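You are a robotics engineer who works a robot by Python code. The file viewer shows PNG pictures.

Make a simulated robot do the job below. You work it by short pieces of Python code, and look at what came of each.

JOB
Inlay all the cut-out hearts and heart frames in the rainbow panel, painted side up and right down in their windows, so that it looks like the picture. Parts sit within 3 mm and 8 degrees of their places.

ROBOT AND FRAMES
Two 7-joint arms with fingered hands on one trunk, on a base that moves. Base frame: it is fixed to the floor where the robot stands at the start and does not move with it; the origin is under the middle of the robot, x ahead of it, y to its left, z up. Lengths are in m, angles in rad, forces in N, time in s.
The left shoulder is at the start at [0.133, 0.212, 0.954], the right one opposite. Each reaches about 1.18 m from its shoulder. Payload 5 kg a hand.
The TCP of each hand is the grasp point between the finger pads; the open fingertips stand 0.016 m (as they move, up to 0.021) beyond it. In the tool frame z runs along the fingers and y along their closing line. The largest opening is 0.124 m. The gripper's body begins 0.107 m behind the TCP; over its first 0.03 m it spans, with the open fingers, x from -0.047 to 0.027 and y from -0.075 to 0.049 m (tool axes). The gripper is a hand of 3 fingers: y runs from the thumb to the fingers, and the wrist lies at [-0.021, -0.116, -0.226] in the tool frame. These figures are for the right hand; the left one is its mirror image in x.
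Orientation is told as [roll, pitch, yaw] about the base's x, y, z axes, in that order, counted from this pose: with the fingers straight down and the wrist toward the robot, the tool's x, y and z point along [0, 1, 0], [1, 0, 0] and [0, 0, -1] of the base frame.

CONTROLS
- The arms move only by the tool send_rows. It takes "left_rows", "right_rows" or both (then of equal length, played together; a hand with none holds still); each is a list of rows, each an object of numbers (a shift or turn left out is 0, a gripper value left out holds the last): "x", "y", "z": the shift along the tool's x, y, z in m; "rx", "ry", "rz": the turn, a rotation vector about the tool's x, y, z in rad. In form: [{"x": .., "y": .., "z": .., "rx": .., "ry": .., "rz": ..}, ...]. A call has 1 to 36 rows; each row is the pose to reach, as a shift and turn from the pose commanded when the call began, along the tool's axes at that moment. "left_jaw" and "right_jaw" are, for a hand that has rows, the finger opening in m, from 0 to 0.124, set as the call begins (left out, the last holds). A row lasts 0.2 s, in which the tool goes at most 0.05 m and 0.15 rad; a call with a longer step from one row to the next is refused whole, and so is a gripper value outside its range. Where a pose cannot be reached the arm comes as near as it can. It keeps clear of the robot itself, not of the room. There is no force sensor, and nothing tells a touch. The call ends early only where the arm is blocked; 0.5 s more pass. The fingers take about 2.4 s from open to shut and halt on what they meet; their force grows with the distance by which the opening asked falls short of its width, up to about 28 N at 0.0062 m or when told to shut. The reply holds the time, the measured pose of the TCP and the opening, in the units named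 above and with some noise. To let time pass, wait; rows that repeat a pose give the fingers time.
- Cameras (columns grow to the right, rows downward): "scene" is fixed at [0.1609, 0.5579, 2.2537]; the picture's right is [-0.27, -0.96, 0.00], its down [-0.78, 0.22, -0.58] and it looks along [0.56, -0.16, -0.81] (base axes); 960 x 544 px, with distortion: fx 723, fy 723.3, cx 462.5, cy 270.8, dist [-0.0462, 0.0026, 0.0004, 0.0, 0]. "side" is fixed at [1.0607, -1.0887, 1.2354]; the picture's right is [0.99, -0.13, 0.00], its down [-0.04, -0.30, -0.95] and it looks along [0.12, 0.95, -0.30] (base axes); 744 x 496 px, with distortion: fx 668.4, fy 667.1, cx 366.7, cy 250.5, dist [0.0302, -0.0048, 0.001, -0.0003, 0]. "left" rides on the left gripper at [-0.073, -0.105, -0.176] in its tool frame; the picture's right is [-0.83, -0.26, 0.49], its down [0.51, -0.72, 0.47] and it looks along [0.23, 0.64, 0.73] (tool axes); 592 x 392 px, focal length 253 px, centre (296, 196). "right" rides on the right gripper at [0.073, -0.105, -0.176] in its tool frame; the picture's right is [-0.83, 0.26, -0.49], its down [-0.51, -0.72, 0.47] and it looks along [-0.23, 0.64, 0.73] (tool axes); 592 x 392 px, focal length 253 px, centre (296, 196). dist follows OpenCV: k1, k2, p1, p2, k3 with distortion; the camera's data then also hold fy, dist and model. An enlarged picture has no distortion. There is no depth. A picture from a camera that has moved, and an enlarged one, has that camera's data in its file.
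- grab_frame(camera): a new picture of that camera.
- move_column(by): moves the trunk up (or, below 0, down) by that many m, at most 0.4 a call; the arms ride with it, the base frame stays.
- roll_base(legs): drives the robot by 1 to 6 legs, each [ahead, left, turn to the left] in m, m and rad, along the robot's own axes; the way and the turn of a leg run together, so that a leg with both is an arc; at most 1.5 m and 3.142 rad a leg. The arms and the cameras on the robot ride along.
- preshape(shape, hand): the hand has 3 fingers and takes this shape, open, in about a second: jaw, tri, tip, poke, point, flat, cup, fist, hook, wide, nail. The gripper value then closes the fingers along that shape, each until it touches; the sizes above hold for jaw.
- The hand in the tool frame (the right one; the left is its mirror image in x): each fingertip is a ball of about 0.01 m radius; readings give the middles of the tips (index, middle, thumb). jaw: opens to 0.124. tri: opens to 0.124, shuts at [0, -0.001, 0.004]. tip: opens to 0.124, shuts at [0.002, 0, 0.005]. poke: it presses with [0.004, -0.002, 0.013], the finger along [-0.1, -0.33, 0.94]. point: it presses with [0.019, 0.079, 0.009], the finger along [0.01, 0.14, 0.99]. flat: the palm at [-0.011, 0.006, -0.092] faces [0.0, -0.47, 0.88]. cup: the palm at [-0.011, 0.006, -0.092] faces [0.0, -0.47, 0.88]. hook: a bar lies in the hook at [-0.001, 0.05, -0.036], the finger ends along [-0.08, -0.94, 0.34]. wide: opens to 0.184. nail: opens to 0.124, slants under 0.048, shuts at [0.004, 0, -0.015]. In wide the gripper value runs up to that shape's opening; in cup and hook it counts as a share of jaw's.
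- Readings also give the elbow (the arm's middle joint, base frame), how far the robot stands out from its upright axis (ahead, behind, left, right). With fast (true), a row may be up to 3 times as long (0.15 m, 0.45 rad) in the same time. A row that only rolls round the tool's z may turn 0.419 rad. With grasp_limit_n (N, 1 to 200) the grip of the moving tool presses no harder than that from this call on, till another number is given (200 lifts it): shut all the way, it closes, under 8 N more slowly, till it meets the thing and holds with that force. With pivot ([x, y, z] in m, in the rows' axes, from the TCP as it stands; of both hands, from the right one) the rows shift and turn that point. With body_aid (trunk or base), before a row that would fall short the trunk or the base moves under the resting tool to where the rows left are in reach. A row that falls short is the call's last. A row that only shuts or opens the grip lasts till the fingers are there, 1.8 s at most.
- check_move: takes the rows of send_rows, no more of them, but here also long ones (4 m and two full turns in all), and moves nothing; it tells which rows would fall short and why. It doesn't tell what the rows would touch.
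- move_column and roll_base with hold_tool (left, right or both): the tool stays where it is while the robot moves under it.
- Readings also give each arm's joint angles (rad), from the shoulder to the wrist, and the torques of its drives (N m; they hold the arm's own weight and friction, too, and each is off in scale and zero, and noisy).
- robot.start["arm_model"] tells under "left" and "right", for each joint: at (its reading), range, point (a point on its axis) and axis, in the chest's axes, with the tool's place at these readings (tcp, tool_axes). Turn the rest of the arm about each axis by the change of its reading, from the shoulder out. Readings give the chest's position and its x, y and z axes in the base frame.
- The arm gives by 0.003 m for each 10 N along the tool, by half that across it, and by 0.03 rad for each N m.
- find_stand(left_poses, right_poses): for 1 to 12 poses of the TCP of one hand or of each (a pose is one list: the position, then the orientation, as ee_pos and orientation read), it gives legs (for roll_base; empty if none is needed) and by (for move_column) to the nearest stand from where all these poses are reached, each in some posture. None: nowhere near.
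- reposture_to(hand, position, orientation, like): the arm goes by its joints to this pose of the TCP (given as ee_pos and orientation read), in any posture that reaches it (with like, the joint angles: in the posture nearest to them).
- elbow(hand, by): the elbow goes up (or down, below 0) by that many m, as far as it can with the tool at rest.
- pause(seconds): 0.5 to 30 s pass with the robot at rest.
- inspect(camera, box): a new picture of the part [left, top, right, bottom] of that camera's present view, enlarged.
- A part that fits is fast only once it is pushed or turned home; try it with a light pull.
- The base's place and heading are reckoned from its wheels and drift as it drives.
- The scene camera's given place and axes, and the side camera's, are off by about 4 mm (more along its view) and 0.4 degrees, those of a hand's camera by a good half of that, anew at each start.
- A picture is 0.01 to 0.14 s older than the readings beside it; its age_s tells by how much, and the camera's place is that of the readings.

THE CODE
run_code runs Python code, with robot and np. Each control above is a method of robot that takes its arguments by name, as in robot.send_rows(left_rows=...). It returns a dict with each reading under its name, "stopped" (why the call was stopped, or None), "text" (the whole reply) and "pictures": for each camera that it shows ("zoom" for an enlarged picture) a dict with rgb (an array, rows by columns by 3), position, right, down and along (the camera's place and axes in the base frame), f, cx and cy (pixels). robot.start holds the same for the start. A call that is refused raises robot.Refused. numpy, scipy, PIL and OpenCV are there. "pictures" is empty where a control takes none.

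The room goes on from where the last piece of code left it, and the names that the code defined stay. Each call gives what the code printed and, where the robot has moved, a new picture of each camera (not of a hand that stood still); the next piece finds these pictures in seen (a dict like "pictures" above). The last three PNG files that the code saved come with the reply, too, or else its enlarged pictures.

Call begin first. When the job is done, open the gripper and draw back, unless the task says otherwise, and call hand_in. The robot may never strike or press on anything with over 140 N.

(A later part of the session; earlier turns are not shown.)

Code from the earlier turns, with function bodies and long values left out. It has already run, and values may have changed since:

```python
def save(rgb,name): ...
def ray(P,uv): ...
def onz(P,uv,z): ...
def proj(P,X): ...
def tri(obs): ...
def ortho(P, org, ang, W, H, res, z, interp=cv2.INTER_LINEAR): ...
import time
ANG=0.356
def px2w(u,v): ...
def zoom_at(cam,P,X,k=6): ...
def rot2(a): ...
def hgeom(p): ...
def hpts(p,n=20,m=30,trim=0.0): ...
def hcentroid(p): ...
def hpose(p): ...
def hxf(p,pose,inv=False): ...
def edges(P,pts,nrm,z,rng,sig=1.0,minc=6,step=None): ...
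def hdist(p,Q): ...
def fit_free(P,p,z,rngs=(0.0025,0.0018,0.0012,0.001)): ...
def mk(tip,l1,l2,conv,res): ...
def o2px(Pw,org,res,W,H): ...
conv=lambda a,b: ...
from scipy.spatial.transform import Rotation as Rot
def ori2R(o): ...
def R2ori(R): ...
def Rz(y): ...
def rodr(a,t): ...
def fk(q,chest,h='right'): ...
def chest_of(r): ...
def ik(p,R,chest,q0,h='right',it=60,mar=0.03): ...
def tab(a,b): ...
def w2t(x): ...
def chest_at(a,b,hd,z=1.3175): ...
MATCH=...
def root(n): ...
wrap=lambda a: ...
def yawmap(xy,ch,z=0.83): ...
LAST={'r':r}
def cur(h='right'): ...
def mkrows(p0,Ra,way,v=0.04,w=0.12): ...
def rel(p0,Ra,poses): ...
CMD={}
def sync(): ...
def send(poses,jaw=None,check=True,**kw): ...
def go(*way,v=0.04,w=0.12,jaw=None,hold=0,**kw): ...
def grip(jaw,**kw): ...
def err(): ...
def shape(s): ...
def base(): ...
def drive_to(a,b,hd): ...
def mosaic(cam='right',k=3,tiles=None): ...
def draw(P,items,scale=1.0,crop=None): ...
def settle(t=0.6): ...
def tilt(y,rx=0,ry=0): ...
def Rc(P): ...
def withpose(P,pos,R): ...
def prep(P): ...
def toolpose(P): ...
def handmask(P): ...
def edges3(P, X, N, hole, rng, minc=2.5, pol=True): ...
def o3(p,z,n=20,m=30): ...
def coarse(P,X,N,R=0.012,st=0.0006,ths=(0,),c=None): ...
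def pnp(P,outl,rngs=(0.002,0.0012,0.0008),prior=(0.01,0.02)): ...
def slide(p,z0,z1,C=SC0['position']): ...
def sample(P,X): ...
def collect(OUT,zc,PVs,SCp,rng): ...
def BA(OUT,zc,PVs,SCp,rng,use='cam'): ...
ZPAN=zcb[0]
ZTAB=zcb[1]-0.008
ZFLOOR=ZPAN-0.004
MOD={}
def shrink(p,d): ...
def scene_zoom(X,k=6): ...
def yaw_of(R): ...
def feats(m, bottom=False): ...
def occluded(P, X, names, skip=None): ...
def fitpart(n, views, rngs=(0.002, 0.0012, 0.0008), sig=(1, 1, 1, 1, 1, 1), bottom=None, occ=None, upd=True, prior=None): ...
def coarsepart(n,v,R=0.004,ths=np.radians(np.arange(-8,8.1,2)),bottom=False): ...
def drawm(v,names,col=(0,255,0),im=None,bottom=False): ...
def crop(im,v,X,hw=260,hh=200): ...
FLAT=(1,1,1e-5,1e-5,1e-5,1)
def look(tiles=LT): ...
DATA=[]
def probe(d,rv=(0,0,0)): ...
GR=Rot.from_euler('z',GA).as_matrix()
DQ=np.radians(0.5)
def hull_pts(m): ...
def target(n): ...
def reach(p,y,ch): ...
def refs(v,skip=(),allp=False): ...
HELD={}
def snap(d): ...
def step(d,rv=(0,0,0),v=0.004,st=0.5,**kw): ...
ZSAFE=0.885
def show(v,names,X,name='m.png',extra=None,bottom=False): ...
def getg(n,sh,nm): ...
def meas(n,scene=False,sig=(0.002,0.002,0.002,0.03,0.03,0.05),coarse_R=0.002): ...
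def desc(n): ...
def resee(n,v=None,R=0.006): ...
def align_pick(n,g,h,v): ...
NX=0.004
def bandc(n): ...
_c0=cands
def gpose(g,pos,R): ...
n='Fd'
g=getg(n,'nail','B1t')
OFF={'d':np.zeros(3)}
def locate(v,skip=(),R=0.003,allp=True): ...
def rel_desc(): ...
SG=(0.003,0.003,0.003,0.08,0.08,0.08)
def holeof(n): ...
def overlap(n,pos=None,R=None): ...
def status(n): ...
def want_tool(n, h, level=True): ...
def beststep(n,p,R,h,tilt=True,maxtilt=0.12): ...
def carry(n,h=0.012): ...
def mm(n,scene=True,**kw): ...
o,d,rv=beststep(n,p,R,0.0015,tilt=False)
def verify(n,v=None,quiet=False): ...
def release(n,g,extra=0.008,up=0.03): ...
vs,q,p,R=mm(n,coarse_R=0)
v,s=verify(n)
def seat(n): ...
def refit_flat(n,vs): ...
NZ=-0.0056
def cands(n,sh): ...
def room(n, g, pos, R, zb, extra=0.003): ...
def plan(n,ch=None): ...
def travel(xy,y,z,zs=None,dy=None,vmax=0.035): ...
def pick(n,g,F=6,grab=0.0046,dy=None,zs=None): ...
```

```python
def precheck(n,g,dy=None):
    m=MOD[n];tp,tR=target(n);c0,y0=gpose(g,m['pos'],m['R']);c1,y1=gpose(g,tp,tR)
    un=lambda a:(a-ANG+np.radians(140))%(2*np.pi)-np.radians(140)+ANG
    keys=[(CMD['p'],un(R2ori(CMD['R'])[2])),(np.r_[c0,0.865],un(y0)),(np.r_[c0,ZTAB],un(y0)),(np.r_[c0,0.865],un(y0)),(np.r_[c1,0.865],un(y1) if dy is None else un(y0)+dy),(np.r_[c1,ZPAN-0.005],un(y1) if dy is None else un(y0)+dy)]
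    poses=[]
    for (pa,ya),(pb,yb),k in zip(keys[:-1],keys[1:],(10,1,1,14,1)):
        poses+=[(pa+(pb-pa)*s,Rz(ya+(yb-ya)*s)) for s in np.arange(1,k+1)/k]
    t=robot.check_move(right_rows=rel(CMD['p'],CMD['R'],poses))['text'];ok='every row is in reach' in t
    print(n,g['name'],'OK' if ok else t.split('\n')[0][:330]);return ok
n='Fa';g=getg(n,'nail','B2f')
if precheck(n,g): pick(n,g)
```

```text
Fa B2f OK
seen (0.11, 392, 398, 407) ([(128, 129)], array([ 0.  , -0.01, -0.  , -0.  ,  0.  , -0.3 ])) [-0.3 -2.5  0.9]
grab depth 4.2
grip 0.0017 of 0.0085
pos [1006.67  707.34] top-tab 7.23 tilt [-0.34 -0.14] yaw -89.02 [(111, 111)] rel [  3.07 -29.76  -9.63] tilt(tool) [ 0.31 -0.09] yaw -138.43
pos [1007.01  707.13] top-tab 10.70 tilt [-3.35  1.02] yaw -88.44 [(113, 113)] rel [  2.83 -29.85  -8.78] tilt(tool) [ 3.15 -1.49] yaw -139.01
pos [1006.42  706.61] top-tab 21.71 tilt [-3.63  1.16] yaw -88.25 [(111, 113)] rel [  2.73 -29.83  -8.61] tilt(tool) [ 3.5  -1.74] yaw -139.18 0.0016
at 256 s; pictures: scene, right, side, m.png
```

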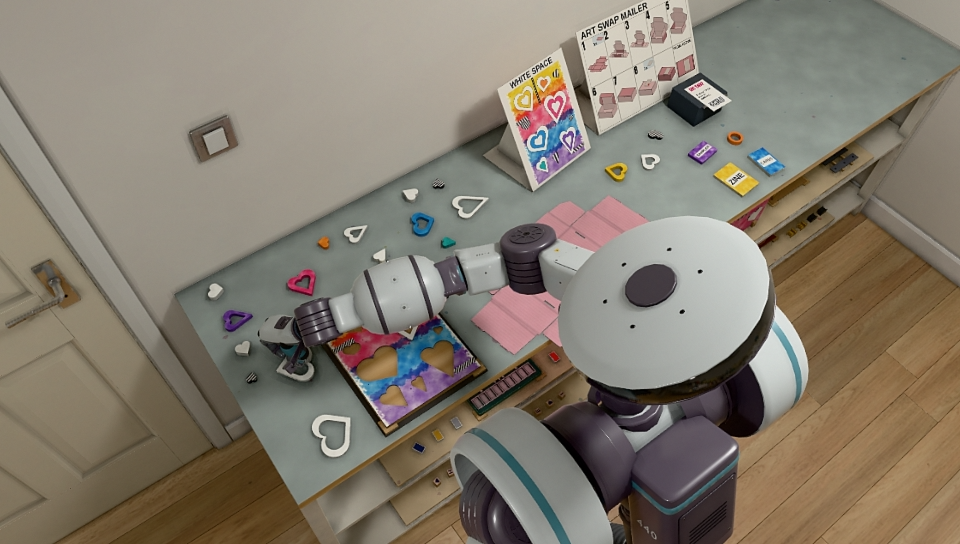

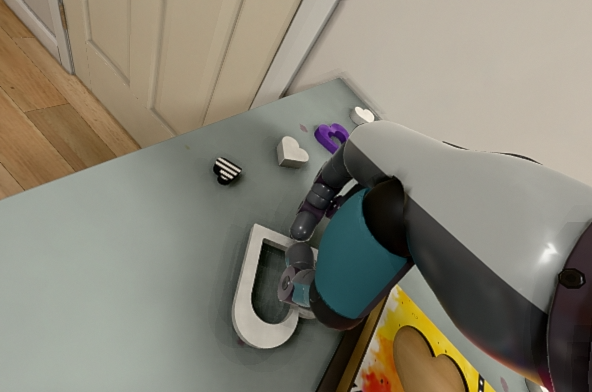

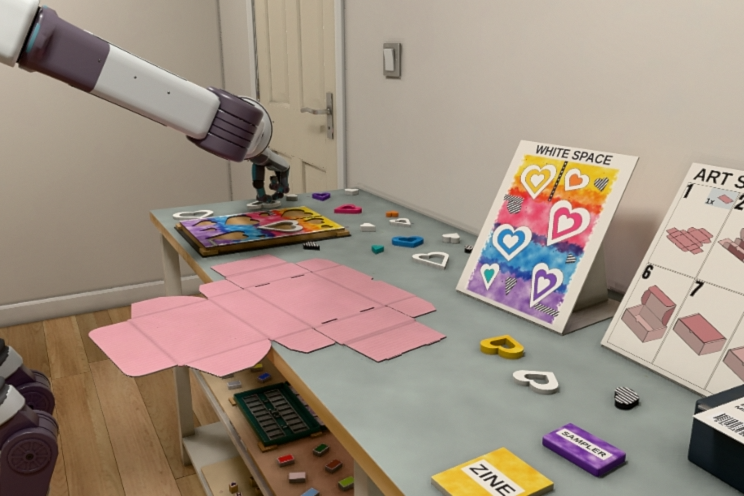

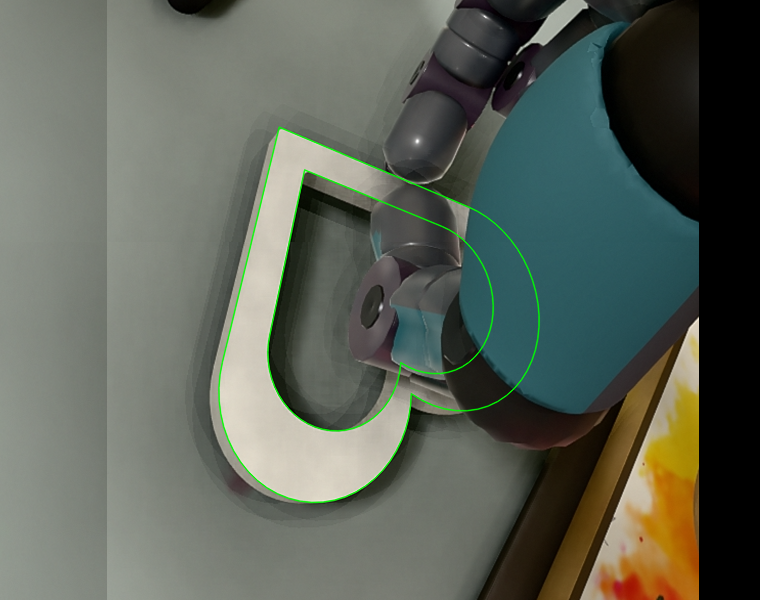

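```python
ST={}
def mm(n,scene=True,**kw):
    vs,q,p,R=meas(n,scene=scene,sig=SG,**kw);ST.update(vs=vs,q=q,p=p,R=R)
    print(status(n),q['good'],vs[0]['fit'][1:3],'| rel',(HELD['rel'][0]*1000).round(1),np.degrees(HELD['rel'][1][:2,2]).round(1));return vs,q,p,R
def okfit(q): 
    a,b=q['good'][0];return a>=18 and a>0.6*b
def lineup(n,h=0.0013):
    vs,q,p,R=mm(n,coarse_R=0.003)
    for hh,tl in ((0.004,True),(h,True),(h,False),(h,False)):
        if not okfit(q): print('bad fit');return False
        o,d,rv=beststep(n,p,R,hh,tilt=tl);cur_o,hs=overlap(n)
        if not tl:
            if cur_o.max()<-0.0001 or o>cur_o.max()-0.00008: break
            d[2]=0 if hs.min()>0.0003 else 0.001
        if np.linalg.norm(rv[:2])>0.17: print('large tilt');return False
        step(d,rv);vs,q,p,R=mm(n,coarse_R=0.0015 if tl else 0)
    return okfit(q)
def inside(n,depth=0.0003): return overlap(n)[1].max()<-depth
def enter(n):
    hs=overlap(n)[1];k=int(np.ceil((hs.max()+0.0007)*1000));tp,_=target(n);m=MOD[n]
    e=(GR.T@(m['pos']-m['R'][:,2]*m['th']-tp))[:2]*1000
    step([0,0,-k/1000],v=0.001);mm(n,coarse_R=0)
    if inside(n): return True
    s=-np.sign(e);order=[(s[0],0),(s[0],s[1]),(0,s[1])] if abs(e[0])>abs(e[1]) else [(0,s[1]),(s[0],s[1]),(s[0],0)]
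    if min(abs(e))>0.25: order=[order[1],order[0],order[2]]
    for o in order:
        d=GR@np.array([o[0],o[1],0])/1000;step(d,st=0);step(-d);print('wiggle',o);mm(n,coarse_R=0)
        if inside(n): return True
    return False
def deeper(n,left=0.0012):
    m=MOD[n];par,_=holeof(n);p,R=ST['p'],ST['R']
    nail=(p+R@np.array([NX,0,-0.0]))[2]-NZ-par['pos'][2];b=(m['pos']-m['R'][:,2]*m['th'])[2]-ZFLOOR
    k=int(np.floor(min(nail-left,b-0.0003)*1000))
    if k>0: step([0,0,-k/1000],v=0.001);mm(n,coarse_R=0)
def finish(n,g):
    deeper(n);release(n,g,0.003);v,s=verify(n);m=MOD[n];hs=overlap(n)[1];b=(m['pos']-m['R'][:,2]*m['th'])[2]-ZFLOOR
    ok=abs(b)<0.0008 and np.ptp(hs)<0.0012
    if ok: refit_flat(n,[v,s]);print('SEATED',status(n))
    else: print('NOT SEATED?')
    show(v,[n],m['pos'],extra=s);return ok
def place(n,g,dy=None,zs=None,h=0.012):
    pw,Rw=want_tool(n,h,False);OFF['d']=OFF.get('pan',np.zeros(3)).copy()
    travel(pw[:2]-OFF['d'][:2],R2ori(Rw)[2],pw[2]-OFF['d'][2],zs=zs or ZSAFE-0.02,dy=dy,vmax=0.025)
    ok=lineup(n) and enter(n);OFF['pan']=OFF['d'].copy()
    if ok: return finish(n,g)
    show(ST['vs'][0],[n,MATCH[n]],MOD[n]['pos'],extra=ST['vs'][1]);return False
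place(n,g)
```

```text
dxy(grid) [ 2.16 -2.08] dyaw -1.38 tilt [ 1.7 -4.5] | overlap 2.67 | bottom over rim 7.33..14.39 | over floor 14.55 [(53, 114), (23, 90)] (959, 1007) | rel [  4.3 -31.5  -6.4] [ 4.4 -1.7]
bad fit
at 266 s; pictures: scene, right, side, m.png
```

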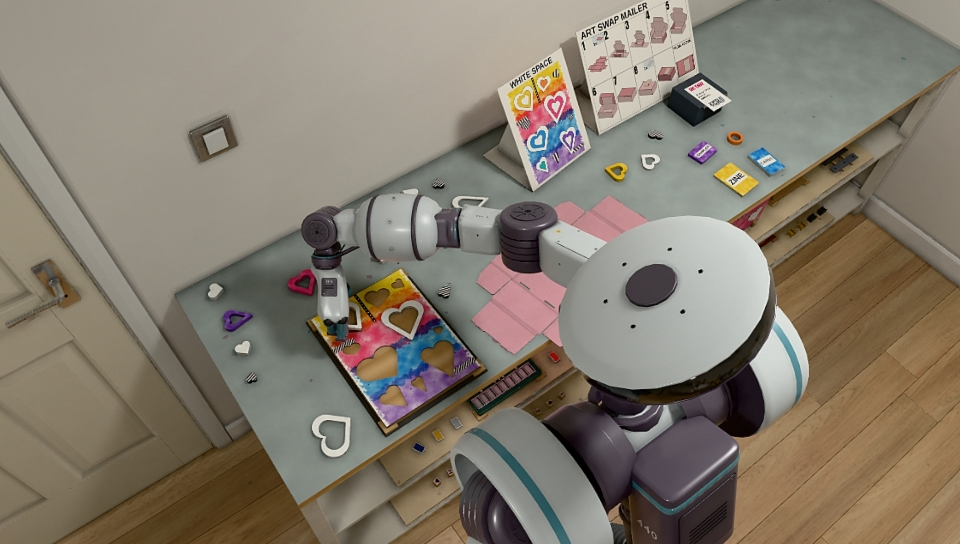

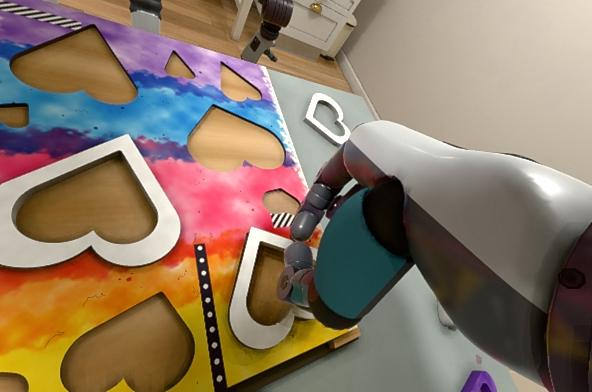

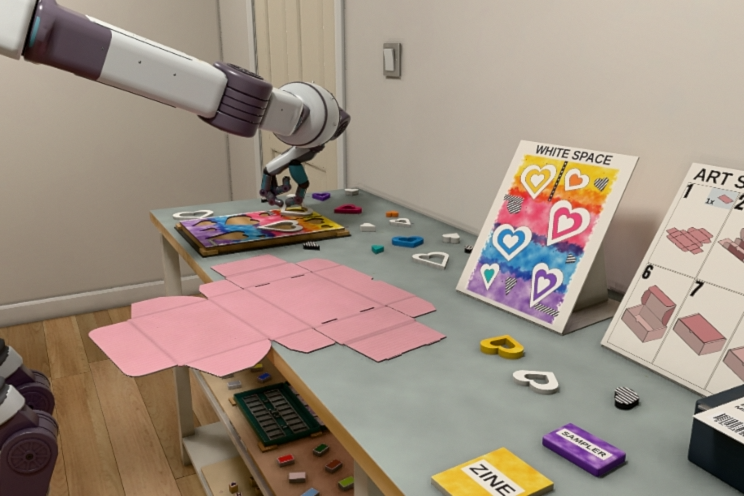

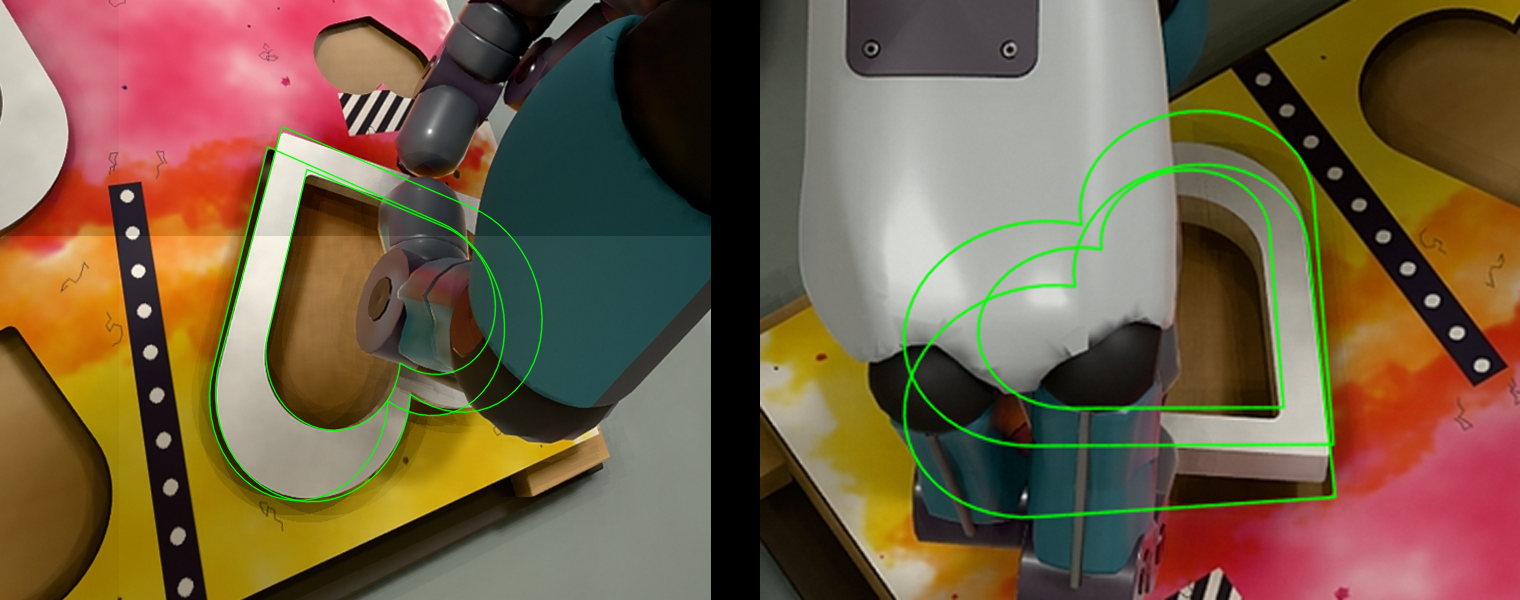

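```python
def widefit(n,vs,p,R,rel0,ang=0.12,tr=0.0012,N=5000,keep=6):
    m=MOD[n];F=feats(m,n.startswith('st'));rng=np.random.default_rng(len(DATA));v=vs[0]
    X=np.vstack([f[0] for f in F])[::2];Nn=np.vstack([f[1] for f in F])[::2];isb=np.concatenate([np.full(len(f[0]),f[3]) for f in F])[::2]
    piv=np.array([NX,0,-0.008]);c0,Ra=rel0
    dv=(v['position']-(p+R@(c0+X@Ra.T).T.T@np.eye(3) if False else p+(c0+X@Ra.T)@R.T));k=~isb|((dv*(Nn@Ra.T@R.T)).sum(1)>0.1*np.linalg.norm(dv,axis=1));X,Nn=X[k],Nn[k]
    def score(rv,t,w):
        dR=Rot.from_rotvec(rv).as_matrix();Rp=R@dR@Ra;pp=p+((dR@(c0-piv))+piv+t)@R.T
        Y=np.einsum('nij,kj->nki',Rp,X)+pp[:,None];Nw=np.einsum('nij,kj->nki',Rp,Nn)
        a,o1,_=sample(v,Y+w*Nw);b,o2,_=sample(v,Y-w*Nw);o=o1&o2
        return (np.sqrt(np.linalg.norm(a-b,axis=2))*o).sum(1)/(o.sum(1)+0.1*len(X)),pp,Rp
    rv=rng.normal(size=(N,3))*ang*[1,1,0.6];t=rng.normal(size=(N,3))*tr;rv[0]=0;t[0]=0
    for it,(w,s) in enumerate(((0.001,0.25),(0.0007,0.1),(0.0005,0))):
        sc,pp,Rp=score(rv,t,w);i=np.argsort(-sc)
        if s: j=np.repeat(i[:40],60);rv=rv[j]+rng.normal(size=(len(j),3))*ang*s;t=t[j]+rng.normal(size=(len(j),3))*tr*s*1.5
    best=None
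    for j in i[:keep*8:8]:
        m['pos'],m['R']=pp[j].copy(),Rp[j].copy();q=fitpart(n,[v],(0.0012,0.0008),(0.004,0.004,0.004,0.15,0.15,0.15))
        if q is None: continue
        if len(vs)>1: q=fitpart(n,vs,(0.0015,0.001,0.0007),(0.004,0.004,0.004,0.15,0.15,0.15))
        s=sum(a for a,b in q['good'])+q['good'][0][0]
        if best is None or s>best[0]: best=(s,q)
    q=best[1];m['pos'],m['R']=q['pos'],q['R'];return q
def meas(n,scene=False,sig=None,coarse_R=0.002):
    v=locate(look());p,R=toolpose(v);m=MOD[n]
    if 'rel' in HELD: m['pos']=p+R@HELD['rel'][0];m['R']=R@HELD['rel'][1]
    rel0=(R.T@(m['pos']-p),R.T@m['R'])
    vs=[v]+([scene_zoom(m['pos'])] if scene else [])
    q=fitpart(n,[v],(0.0015,0.001),SG)
    if scene or q: q=fitpart(n,vs,(0.001,0.0007),SG)
    thr=0.55 if n.startswith('st') else 0.85
    if q is None or q['good'][0][0]<thr*q['good'][0][1]:
        q2=widefit(n,vs,p,R,rel0)
        if q is None or sum(a for a,b in q2['good'])>=sum(a for a,b in q['good']): q=q2
        m['pos'],m['R']=q['pos'],q['R']
    HELD['rel']=(R.T@(m['pos']-p),R.T@m['R'])
    return vs,q,p,R
t0=time.time();vs,q,p,R=mm(n);print(time.time()-t0,LAST['r']['right_grip_width'],LAST['r']['right_fingertips'])
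show(vs[0],[n],MOD[n]['pos'],extra=vs[1])
```

```text
dxy(grid) [-0.01  0.  ] dyaw -0.48 tilt [  8.7 -11.6] | overlap -0.29 | bottom over rim -2.43..20.00 | over floor 12.42 [(108, 118), (101, 134)] (929, 969) | rel [  3.2 -30.3  -4. ] [11.3 -9. ]
4.588605642318726 0.0016 [[0.007, 0.0098, -0.0146], [-0.0126, -0.0029, -0.071], [0.0037, -0.0131, -0.0162]]
at 266 s; pictures: m.png
```

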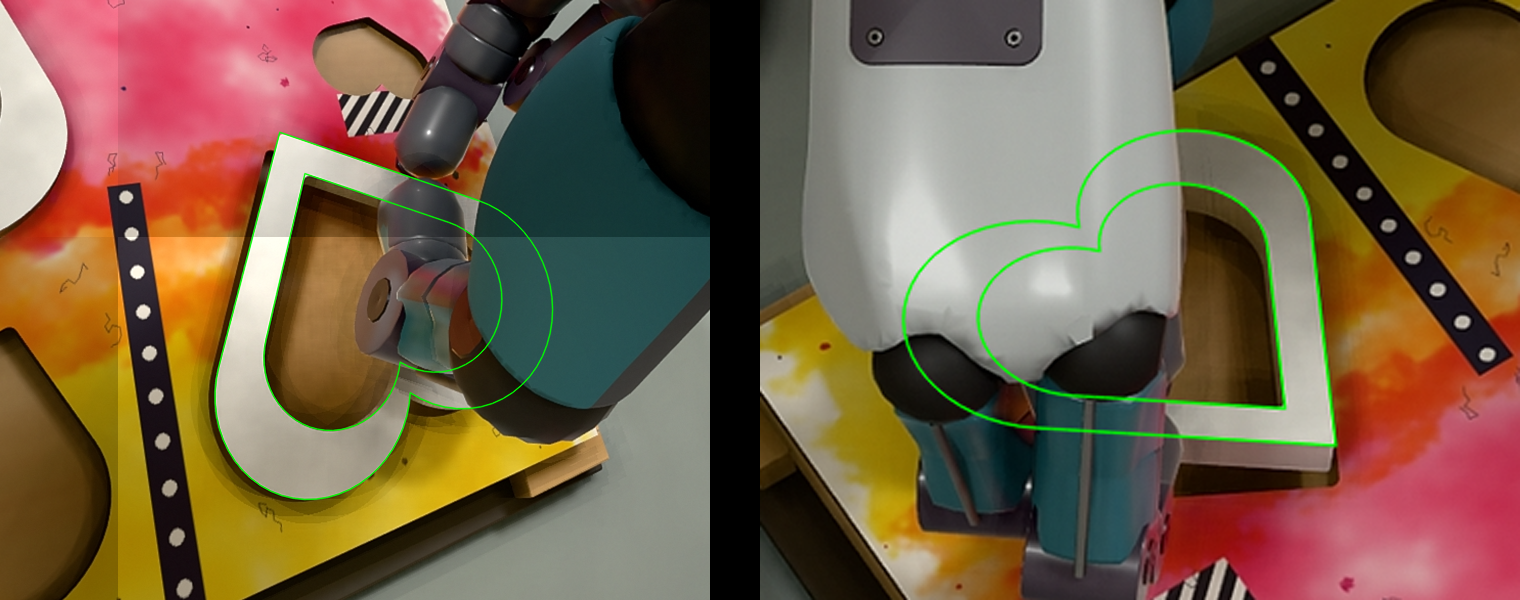

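```python
def pinch_err(n):
    m=MOD[n];p,R=ST['p'],ST['R'];piv=p+R@np.array([NX,0,-0.008]);Pl=m['R'].T@(piv-m['pos']);tp,tR=target(n)
    return tp+tR@Pl-piv
for i in range(4):
    e=pinch_err(n);print('pinch to go',(GR.T@e*1000).round(2))
    dz=-min(0.004,-e[2]-0.0055)
    if dz>-0.0006: break
    step([e[0],e[1],0],st=0);step([0,0,dz],v=0.002);vs,q,p,R=mm(n)
    if not okfit(q): break
print(LAST['r']['right_grip_width'],(GR.T@pinch_err(n)*1000).round(2))
show(vs[0],[n,MATCH[n]],MOD[n]['pos'],extra=vs[1])
```

```text
pinch to go [ -1.46   1.87 -16.92]
dxy(grid) [-0.31  3.54] dyaw 0.89 tilt [ -0.6 -13.1] | overlap 3.29 | bottom over rim 0.88..19.80 | over floor 13.80 [(85, 109), (101, 131)] (916, 952) | rel [  2.2 -29.8  -9. ] [13.1  0.3]
pinch to go [  0.36  -1.02 -13.03]
dxy(grid) [-0.87  2.5 ] dyaw 0.99 tilt [  3.7 -12.5] | overlap 2.49 | bottom over rim -4.32..14.43 | over floor 7.93 [(104, 111), (103, 135)] (926, 964) | rel [  2.1 -29.9  -7.1] [12.4 -4. ]
pinch to go [ 0.33  0.15 -9.43]
dxy(grid) [-0.66  1.71] dyaw 0.96 tilt [ 1.7 -8.2] | overlap 1.61 | bottom over rim -4.45..7.33 | over floor 4.64 [(110, 112), (98, 131)] (909, 946) | rel [  2.2 -29.8  -8.3] [ 8.2 -1.9]
pinch to go [ 0.43 -0.01 -5.29]
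0.0023 [ 0.43 -0.01 -5.29]
at 271 s; pictures: scene, right, side, m.png
```

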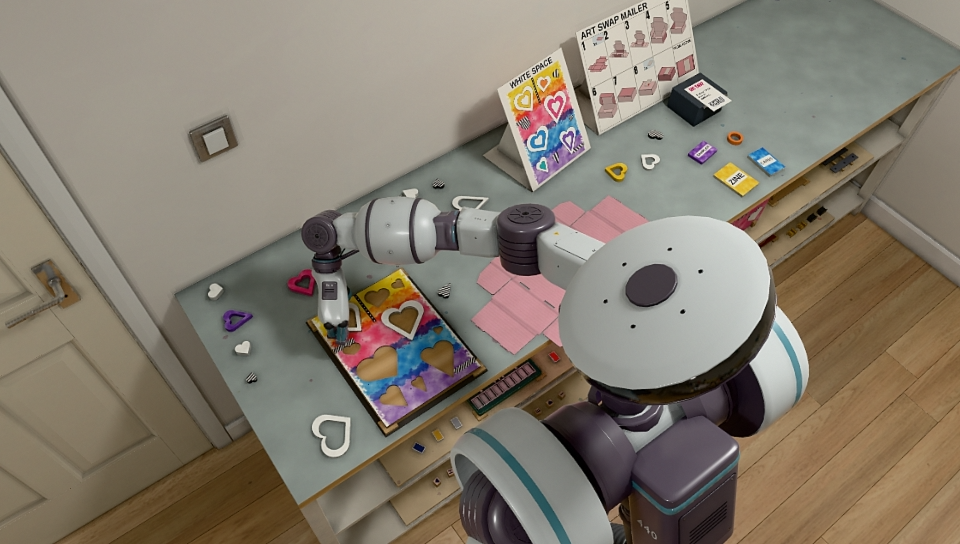

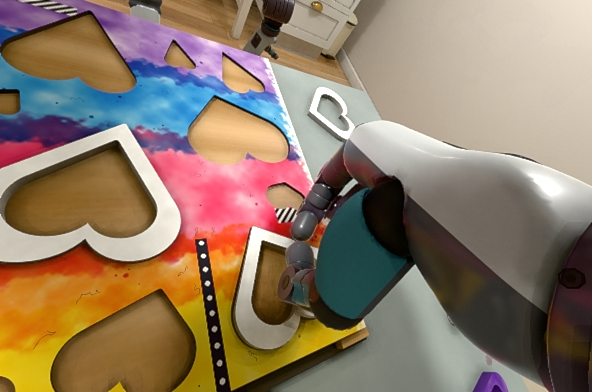

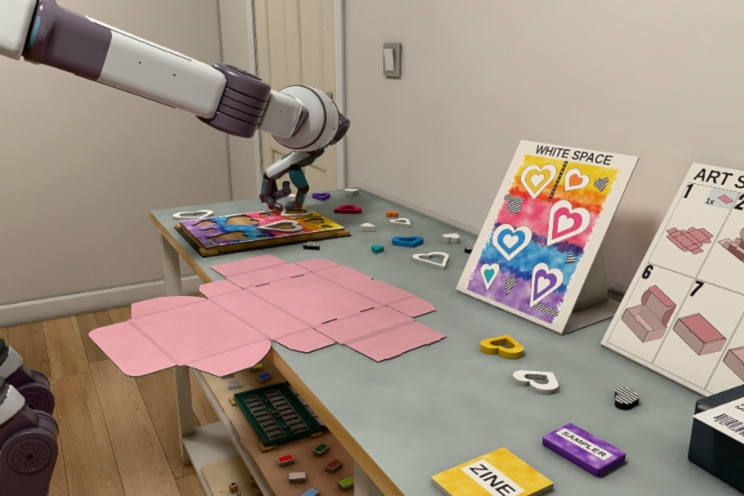

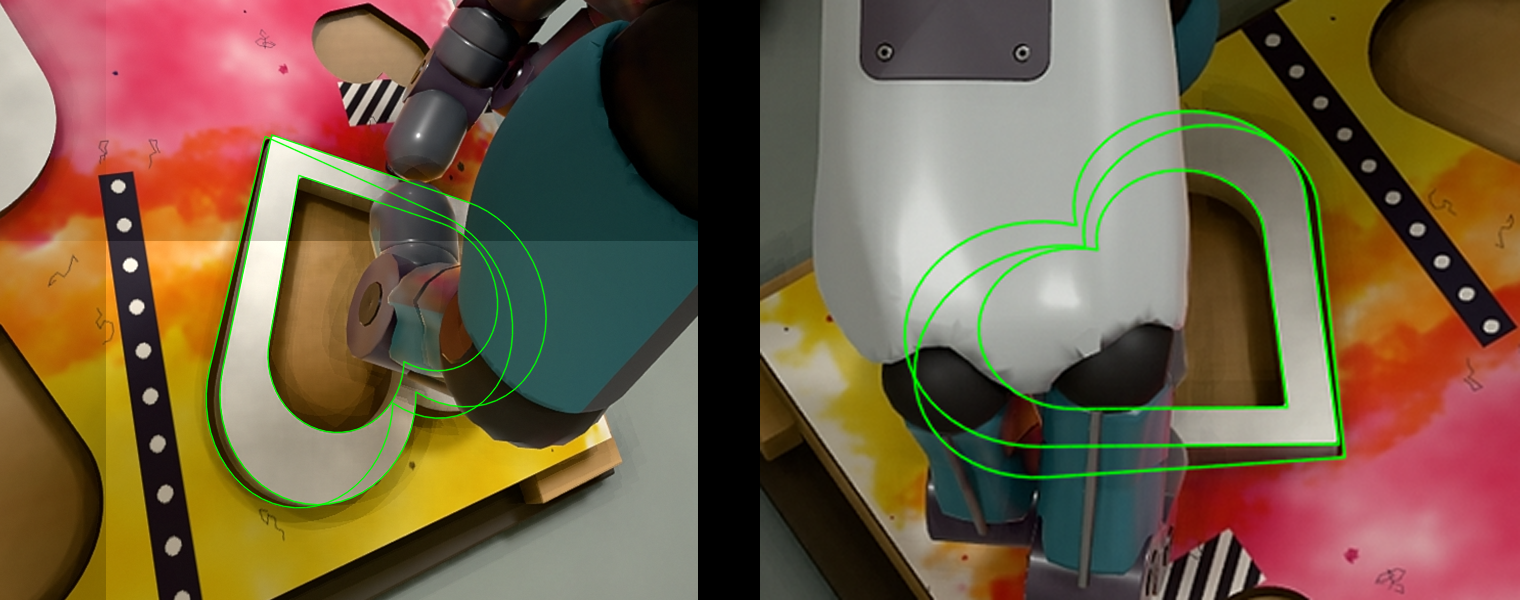

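```python
def passive(n,dz):
    m=MOD[n];tp,tR=target(n);dyaw=wrap(yaw_of(tR)-yaw_of(m['R']));e=pinch_err(n)
    step([e[0],e[1],0],[0,0,dyaw],st=0);step([0,0,dz],v=0.001);vs,q,p,R=mm(n);print('   pinch to go',(GR.T@pinch_err(n)*1000).round(2));return q
passive(n,-0.001);passive(n,-0.001)
show(ST['vs'][0],[n,MATCH[n]],MOD[n]['pos'],extra=ST['vs'][1])
```

```text
dxy(grid) [-0.62  1.42] dyaw 0.59 tilt [ 1.4 -6.9] | overlap 1.16 | bottom over rim -4.40..5.52 | over floor 3.89 [(109, 112), (92, 131)] (900, 929) | rel [  2.1 -29.8  -8.5] [ 6.9 -1.6]
   pinch to go [ 0.44 -0.14 -4.43]
dxy(grid) [-0.26  0.64] dyaw -0.05 tilt [ 1.2 -4.2] | overlap 0.14 | bottom over rim -4.14..2.13 | over floor 2.65 [(112, 112), (100, 130)] (881, 915) | rel [  2.4 -30.3  -8.2] [ 4.1 -1.4]
   pinch to go [ 0.1  -0.09 -3.25]
at 274 s; pictures: scene, side, m.png
```

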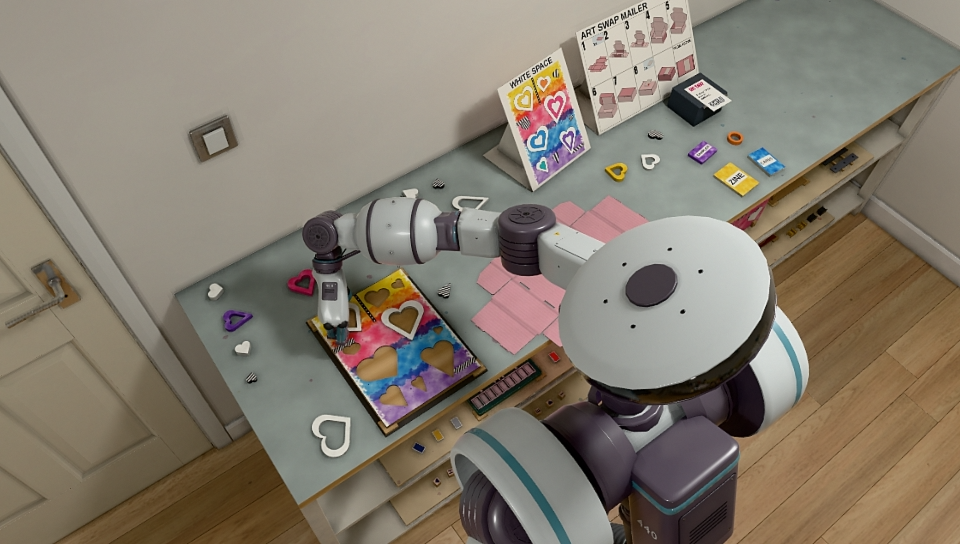

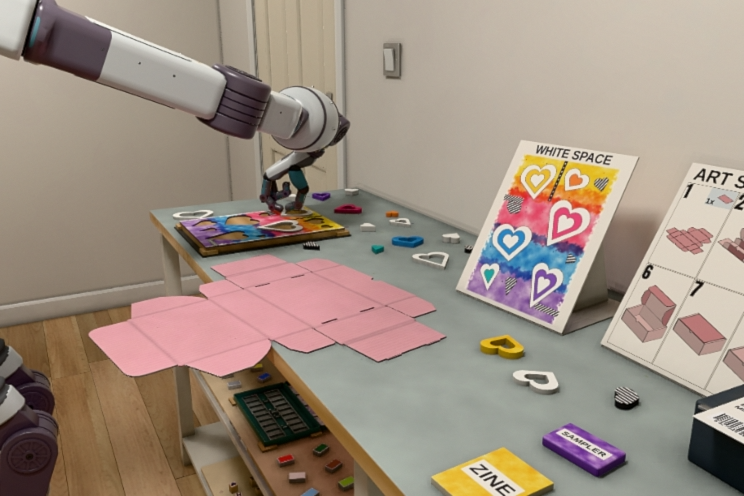

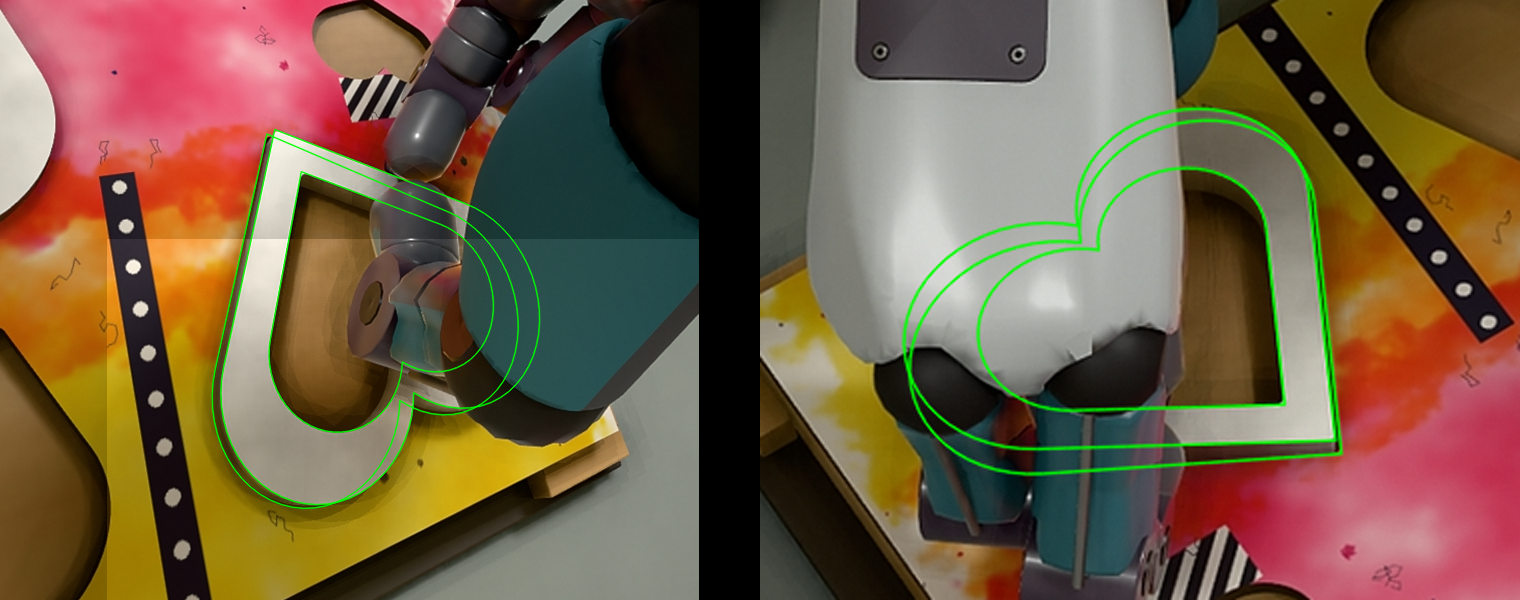

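```python
passive(n,-0.001)
if not inside(n): passive(n,-0.001)
if inside(n): finish(n,g)
else: show(ST['vs'][0],[n,MATCH[n]],MOD[n]['pos'],extra=ST['vs'][1])
```

```text
dxy(grid) [-0.21  0.66] dyaw -0.07 tilt [ 1.3 -4.4] | overlap 0.16 | bottom over rim -4.33..2.35 | over floor 2.64 [(112, 112), (94, 130)] (880, 907) | rel [  2.3 -30.3  -8.2] [ 4.4 -1.5]
   pinch to go [ 0.04 -0.08 -3.28]
dxy(grid) [-0.06  0.45] dyaw -0.06 tilt [ 0.6 -3.1] | overlap -0.04 | bottom over rim -4.15..0.25 | over floor 1.76 [(112, 112), (100, 131)] (869, 891) | rel [  2.4 -30.3  -8.6] [ 3.1 -0.7]
   pinch to go [-0.02 -0.08 -2.05]
at 276 s; pictures: scene, side, m.png
```

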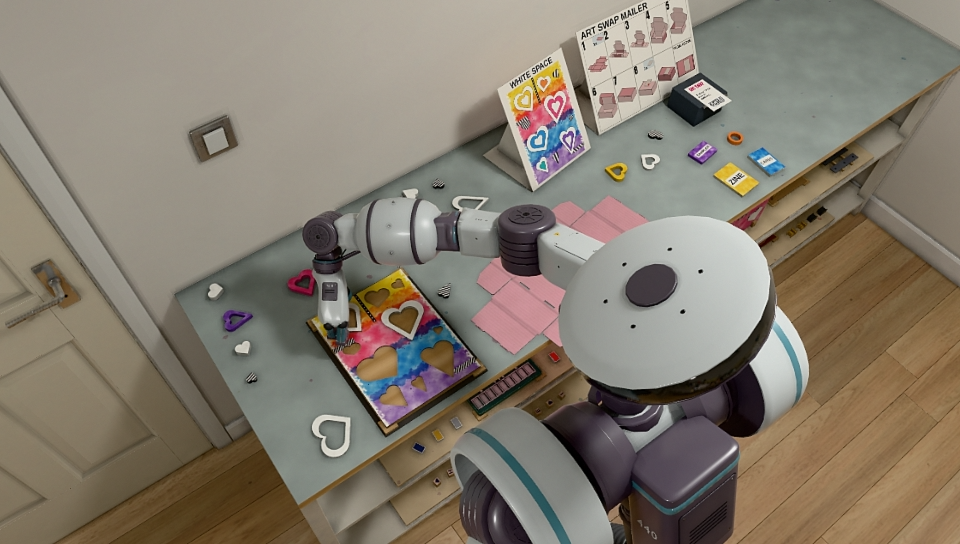

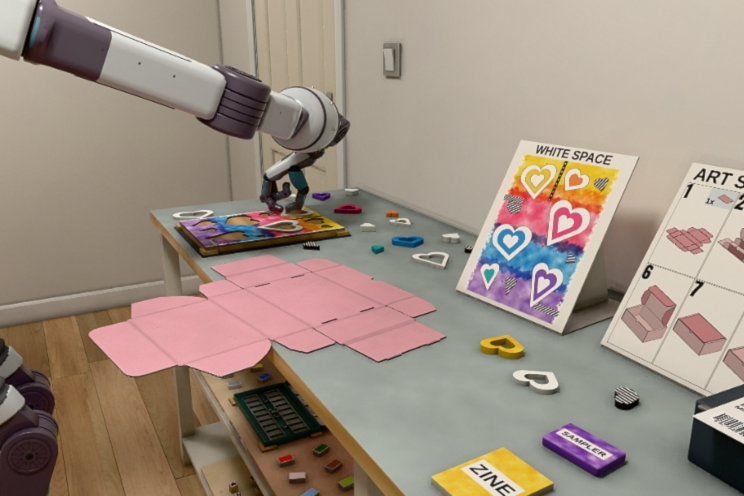

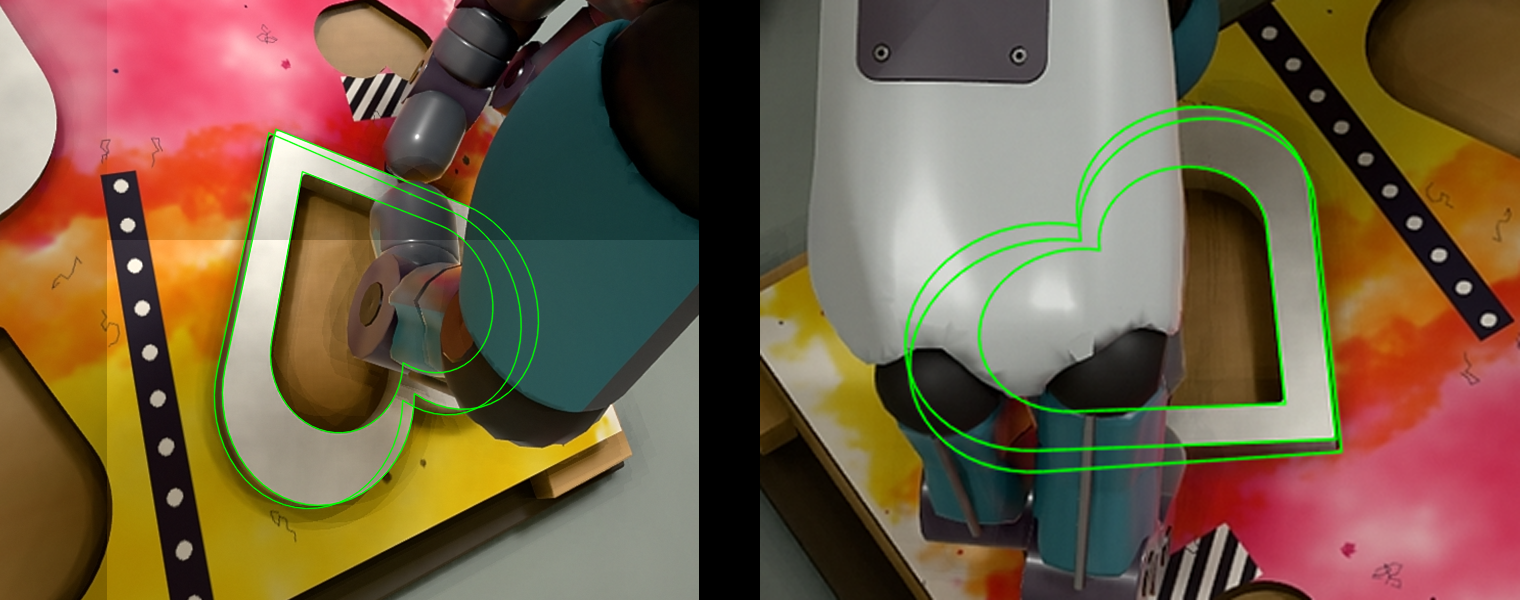

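```python
passive(n,-0.001)
if inside(n): finish(n,g)
else: show(ST['vs'][0],[n,MATCH[n]],MOD[n]['pos'],extra=ST['vs'][1])
```

```text
dxy(grid) [0.01 0.22] dyaw -0.19 tilt [ 0.4 -1.5] | overlap -0.20 | bottom over rim -4.15..-1.91 | over floor 0.83 [(113, 113), (102, 131)] (874, 898) | rel [  2.4 -30.3  -8.9] [ 1.5 -0.4]
   pinch to go [-0.05 -0.13 -1.01]
Fa dxy(grid) [-0.    0.19] dyaw -0.17 tilt [ 0.1 -0. ] | overlap -0.22 | bottom over rim -4.12..-3.95 | over floor -0.02 [(134, 134), (116, 148)] [0.02 0.02 0.05 2.55 1.51 0.98] (0.11, 958, 996, 1008)
SEATED dxy(grid) [0.02 0.18] dyaw -0.21 tilt [ 0. -0.] | overlap -0.21 | bottom over rim -4.00..-4.00 | over floor 0.00
at 282 s; pictures: scene, right, side, m.png
```

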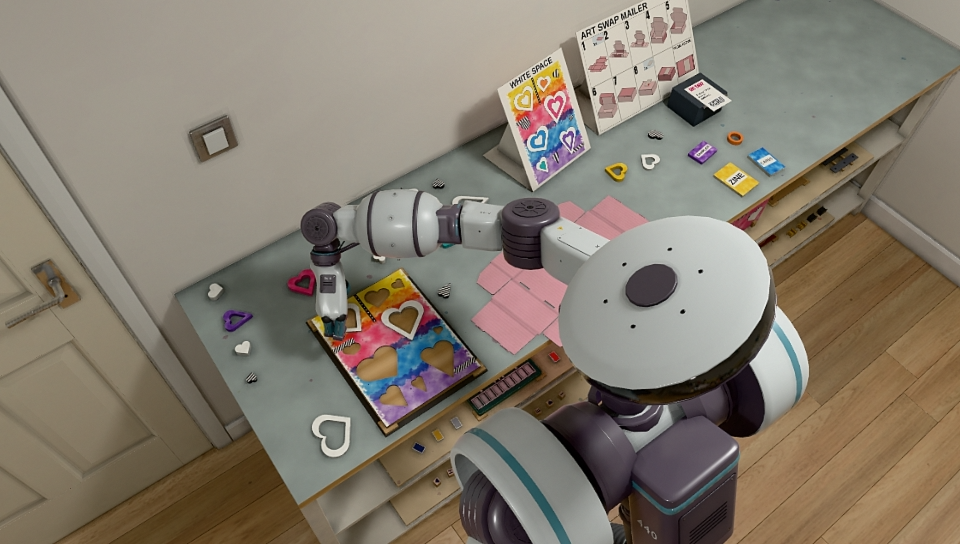

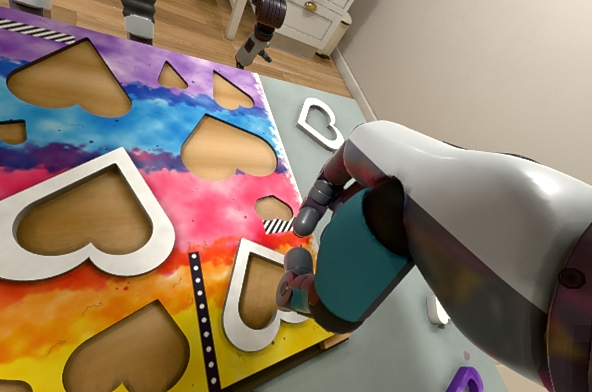

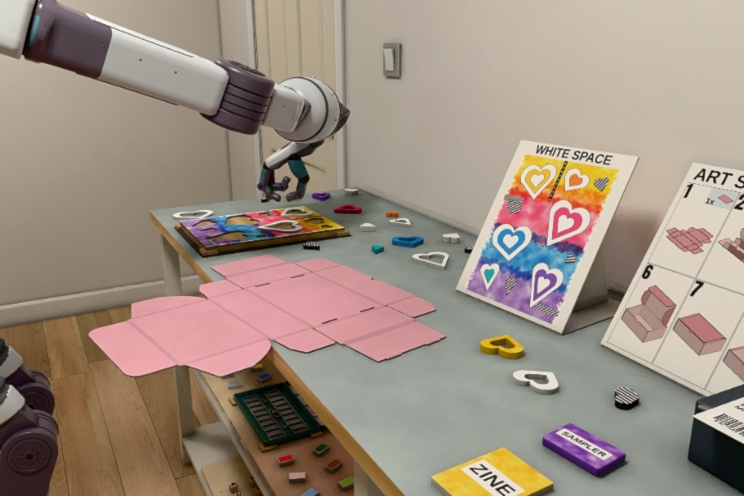

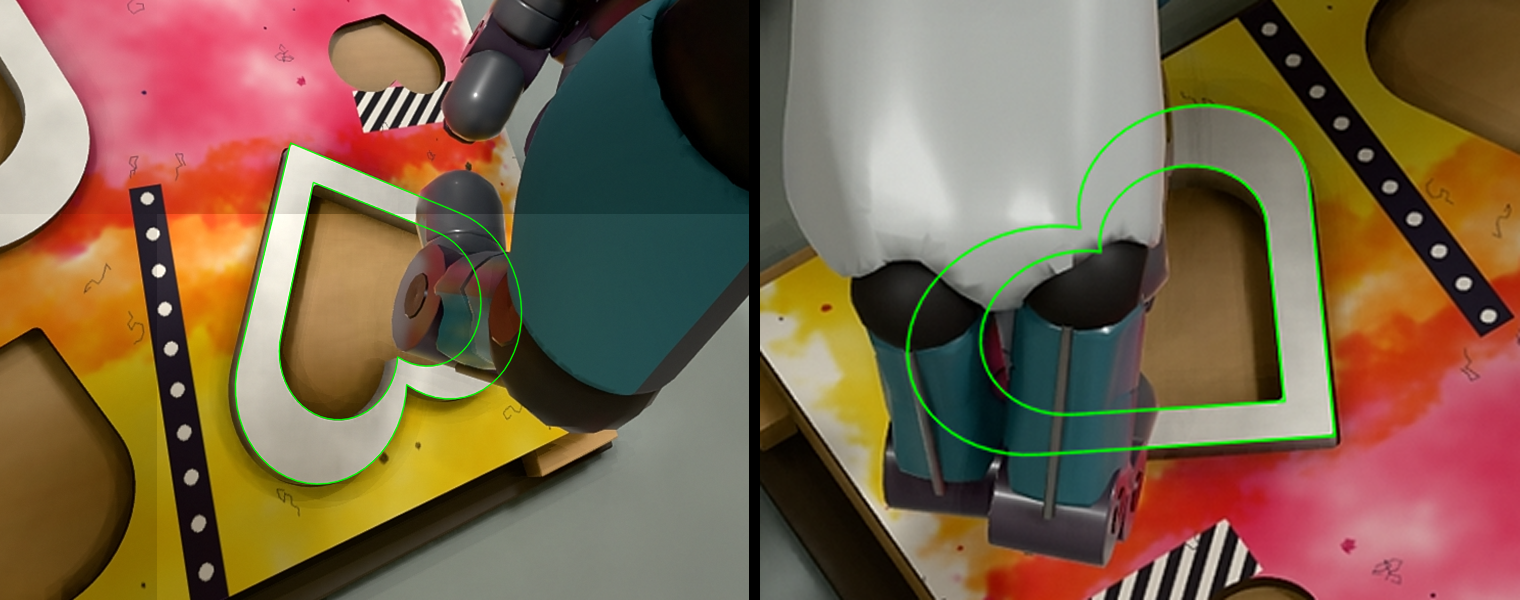

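```python
def handtilt(R): return np.arccos(np.clip(-R[2,2],-1,1))
def parttilt(n): return np.arccos(np.clip(MOD[n]['R'][2,2],-1,1))
def passive_run(n,N=14):
    par,_=holeof(n);last=None
    for i in range(N):
        if inside(n): return True
        if not okfit(ST['q']): return False
        e=pinch_err(n);rim=-e[2]-(par['pos'][2]-ZFLOOR)
        if rim<-0.0028: return False
        hs=overlap(n)[1];passive(n,-0.004 if rim>0.0052 and (hs.min()>0.005 or hs.min()<-0.001) else -0.002 if rim>0.003 else -0.001)
    return inside(n)
def lineup(n,h=0.0013):
    vs,q,p,R=mm(n)
    for hh,tl in ((0.005,True),(h,True),(h,False),(h,False)):
        if not okfit(q): print('bad fit');return 'bad'
        pw,Rw=want_tool(n,hh)
        if handtilt(Rw)>np.radians(8):
            # tilt the hand by 5 degrees at most, the floor does the rest
            rv=Rot.from_matrix(Rw@Rz(R2ori(Rw)[2]).T).as_rotvec();Rn=Rot.from_rotvec(rv/np.linalg.norm(rv)*np.radians(5)).as_matrix()@Rz(R2ori(Rw)[2])
            step([0,0,0],Rot.from_matrix(Rn@R.T).as_rotvec()*[1,1,0]);mm(n);return 'passive'
        o,d,rv=beststep(n,p,R,hh,tilt=tl);cur_o,hs=overlap(n)
        if not tl:
            if cur_o.max()<-0.0001 or o>cur_o.max()-0.00008: break
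            d[2]=0 if hs.min()>0.0003 else 0.001
        step(d,rv);vs,q,p,R=mm(n)
    if not okfit(q): return 'bad'
    return 'level' if np.ptp(overlap(n)[1])<0.002 else 'passive'
def place(n,g,dy=None,zs=None,h=0.02,move=True):
    if move:
        pw,Rw=want_tool(n,h,False);OFF['d']=OFF.get('pan',np.zeros(3)).copy()
        travel(pw[:2]-OFF['d'][:2],R2ori(Rw)[2],pw[2]-OFF['d'][2],zs=zs or ZSAFE-0.02,dy=dy,vmax=0.025)
    mode=lineup(n);print(mode);OFF['pan']=OFF['d'].copy()
    ok=enter(n) if mode=='level' else passive_run(n) if mode=='passive' else False
    if ok: return finish(n,g)
    print('NOT IN');show(ST['vs'][0],[n,MATCH[n]],MOD[n]['pos'],extra=ST['vs'][1]);return False
def lifted(n): return MOD[n]['pos'][2]-MOD[n]['th']-ZTAB>0.009 and LAST['r']['right_grip_width']>0.0003
n='Fb';g=getg(n,'nail','B1t')
if precheck(n,g): pick(n,g,F=9,grab=0.005)
```

```text
Fb B1t OK
seen (0.11, 231, 231, 232) ([(101, 101)], array([0.01, 0.01, 0.  , 0.  , 0.  , 1.11])) [ 0.3 -1.3  0.2]
grab depth 5.2
grip 0.0049 of 0.0111
pos [826.75 658.84] top-tab 8.00 tilt [ 0.24 -0.3 ] yaw 117.19 [(87, 87)] rel [  5.22  34.61 -10.11] tilt(tool) [ 0.01 -0.01] yaw 129.55
pos [827.52 658.35] top-tab 11.98 tilt [-0.31 -2.01] yaw 117.31 [(88, 88)] rel [ 5.35 34.65 -9.91] tilt(tool) [ 1.82 -0.21] yaw 129.43
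pos [827.25 658.36] top-tab 22.08 tilt [-0.18 -2.02] yaw 117.31 [(88, 89)] rel [ 5.31 34.84 -9.64] tilt(tool) [ 1.73 -0.3 ] yaw 129.42 0.005
at 296 s; pictures: scene, right, side, m.png
```

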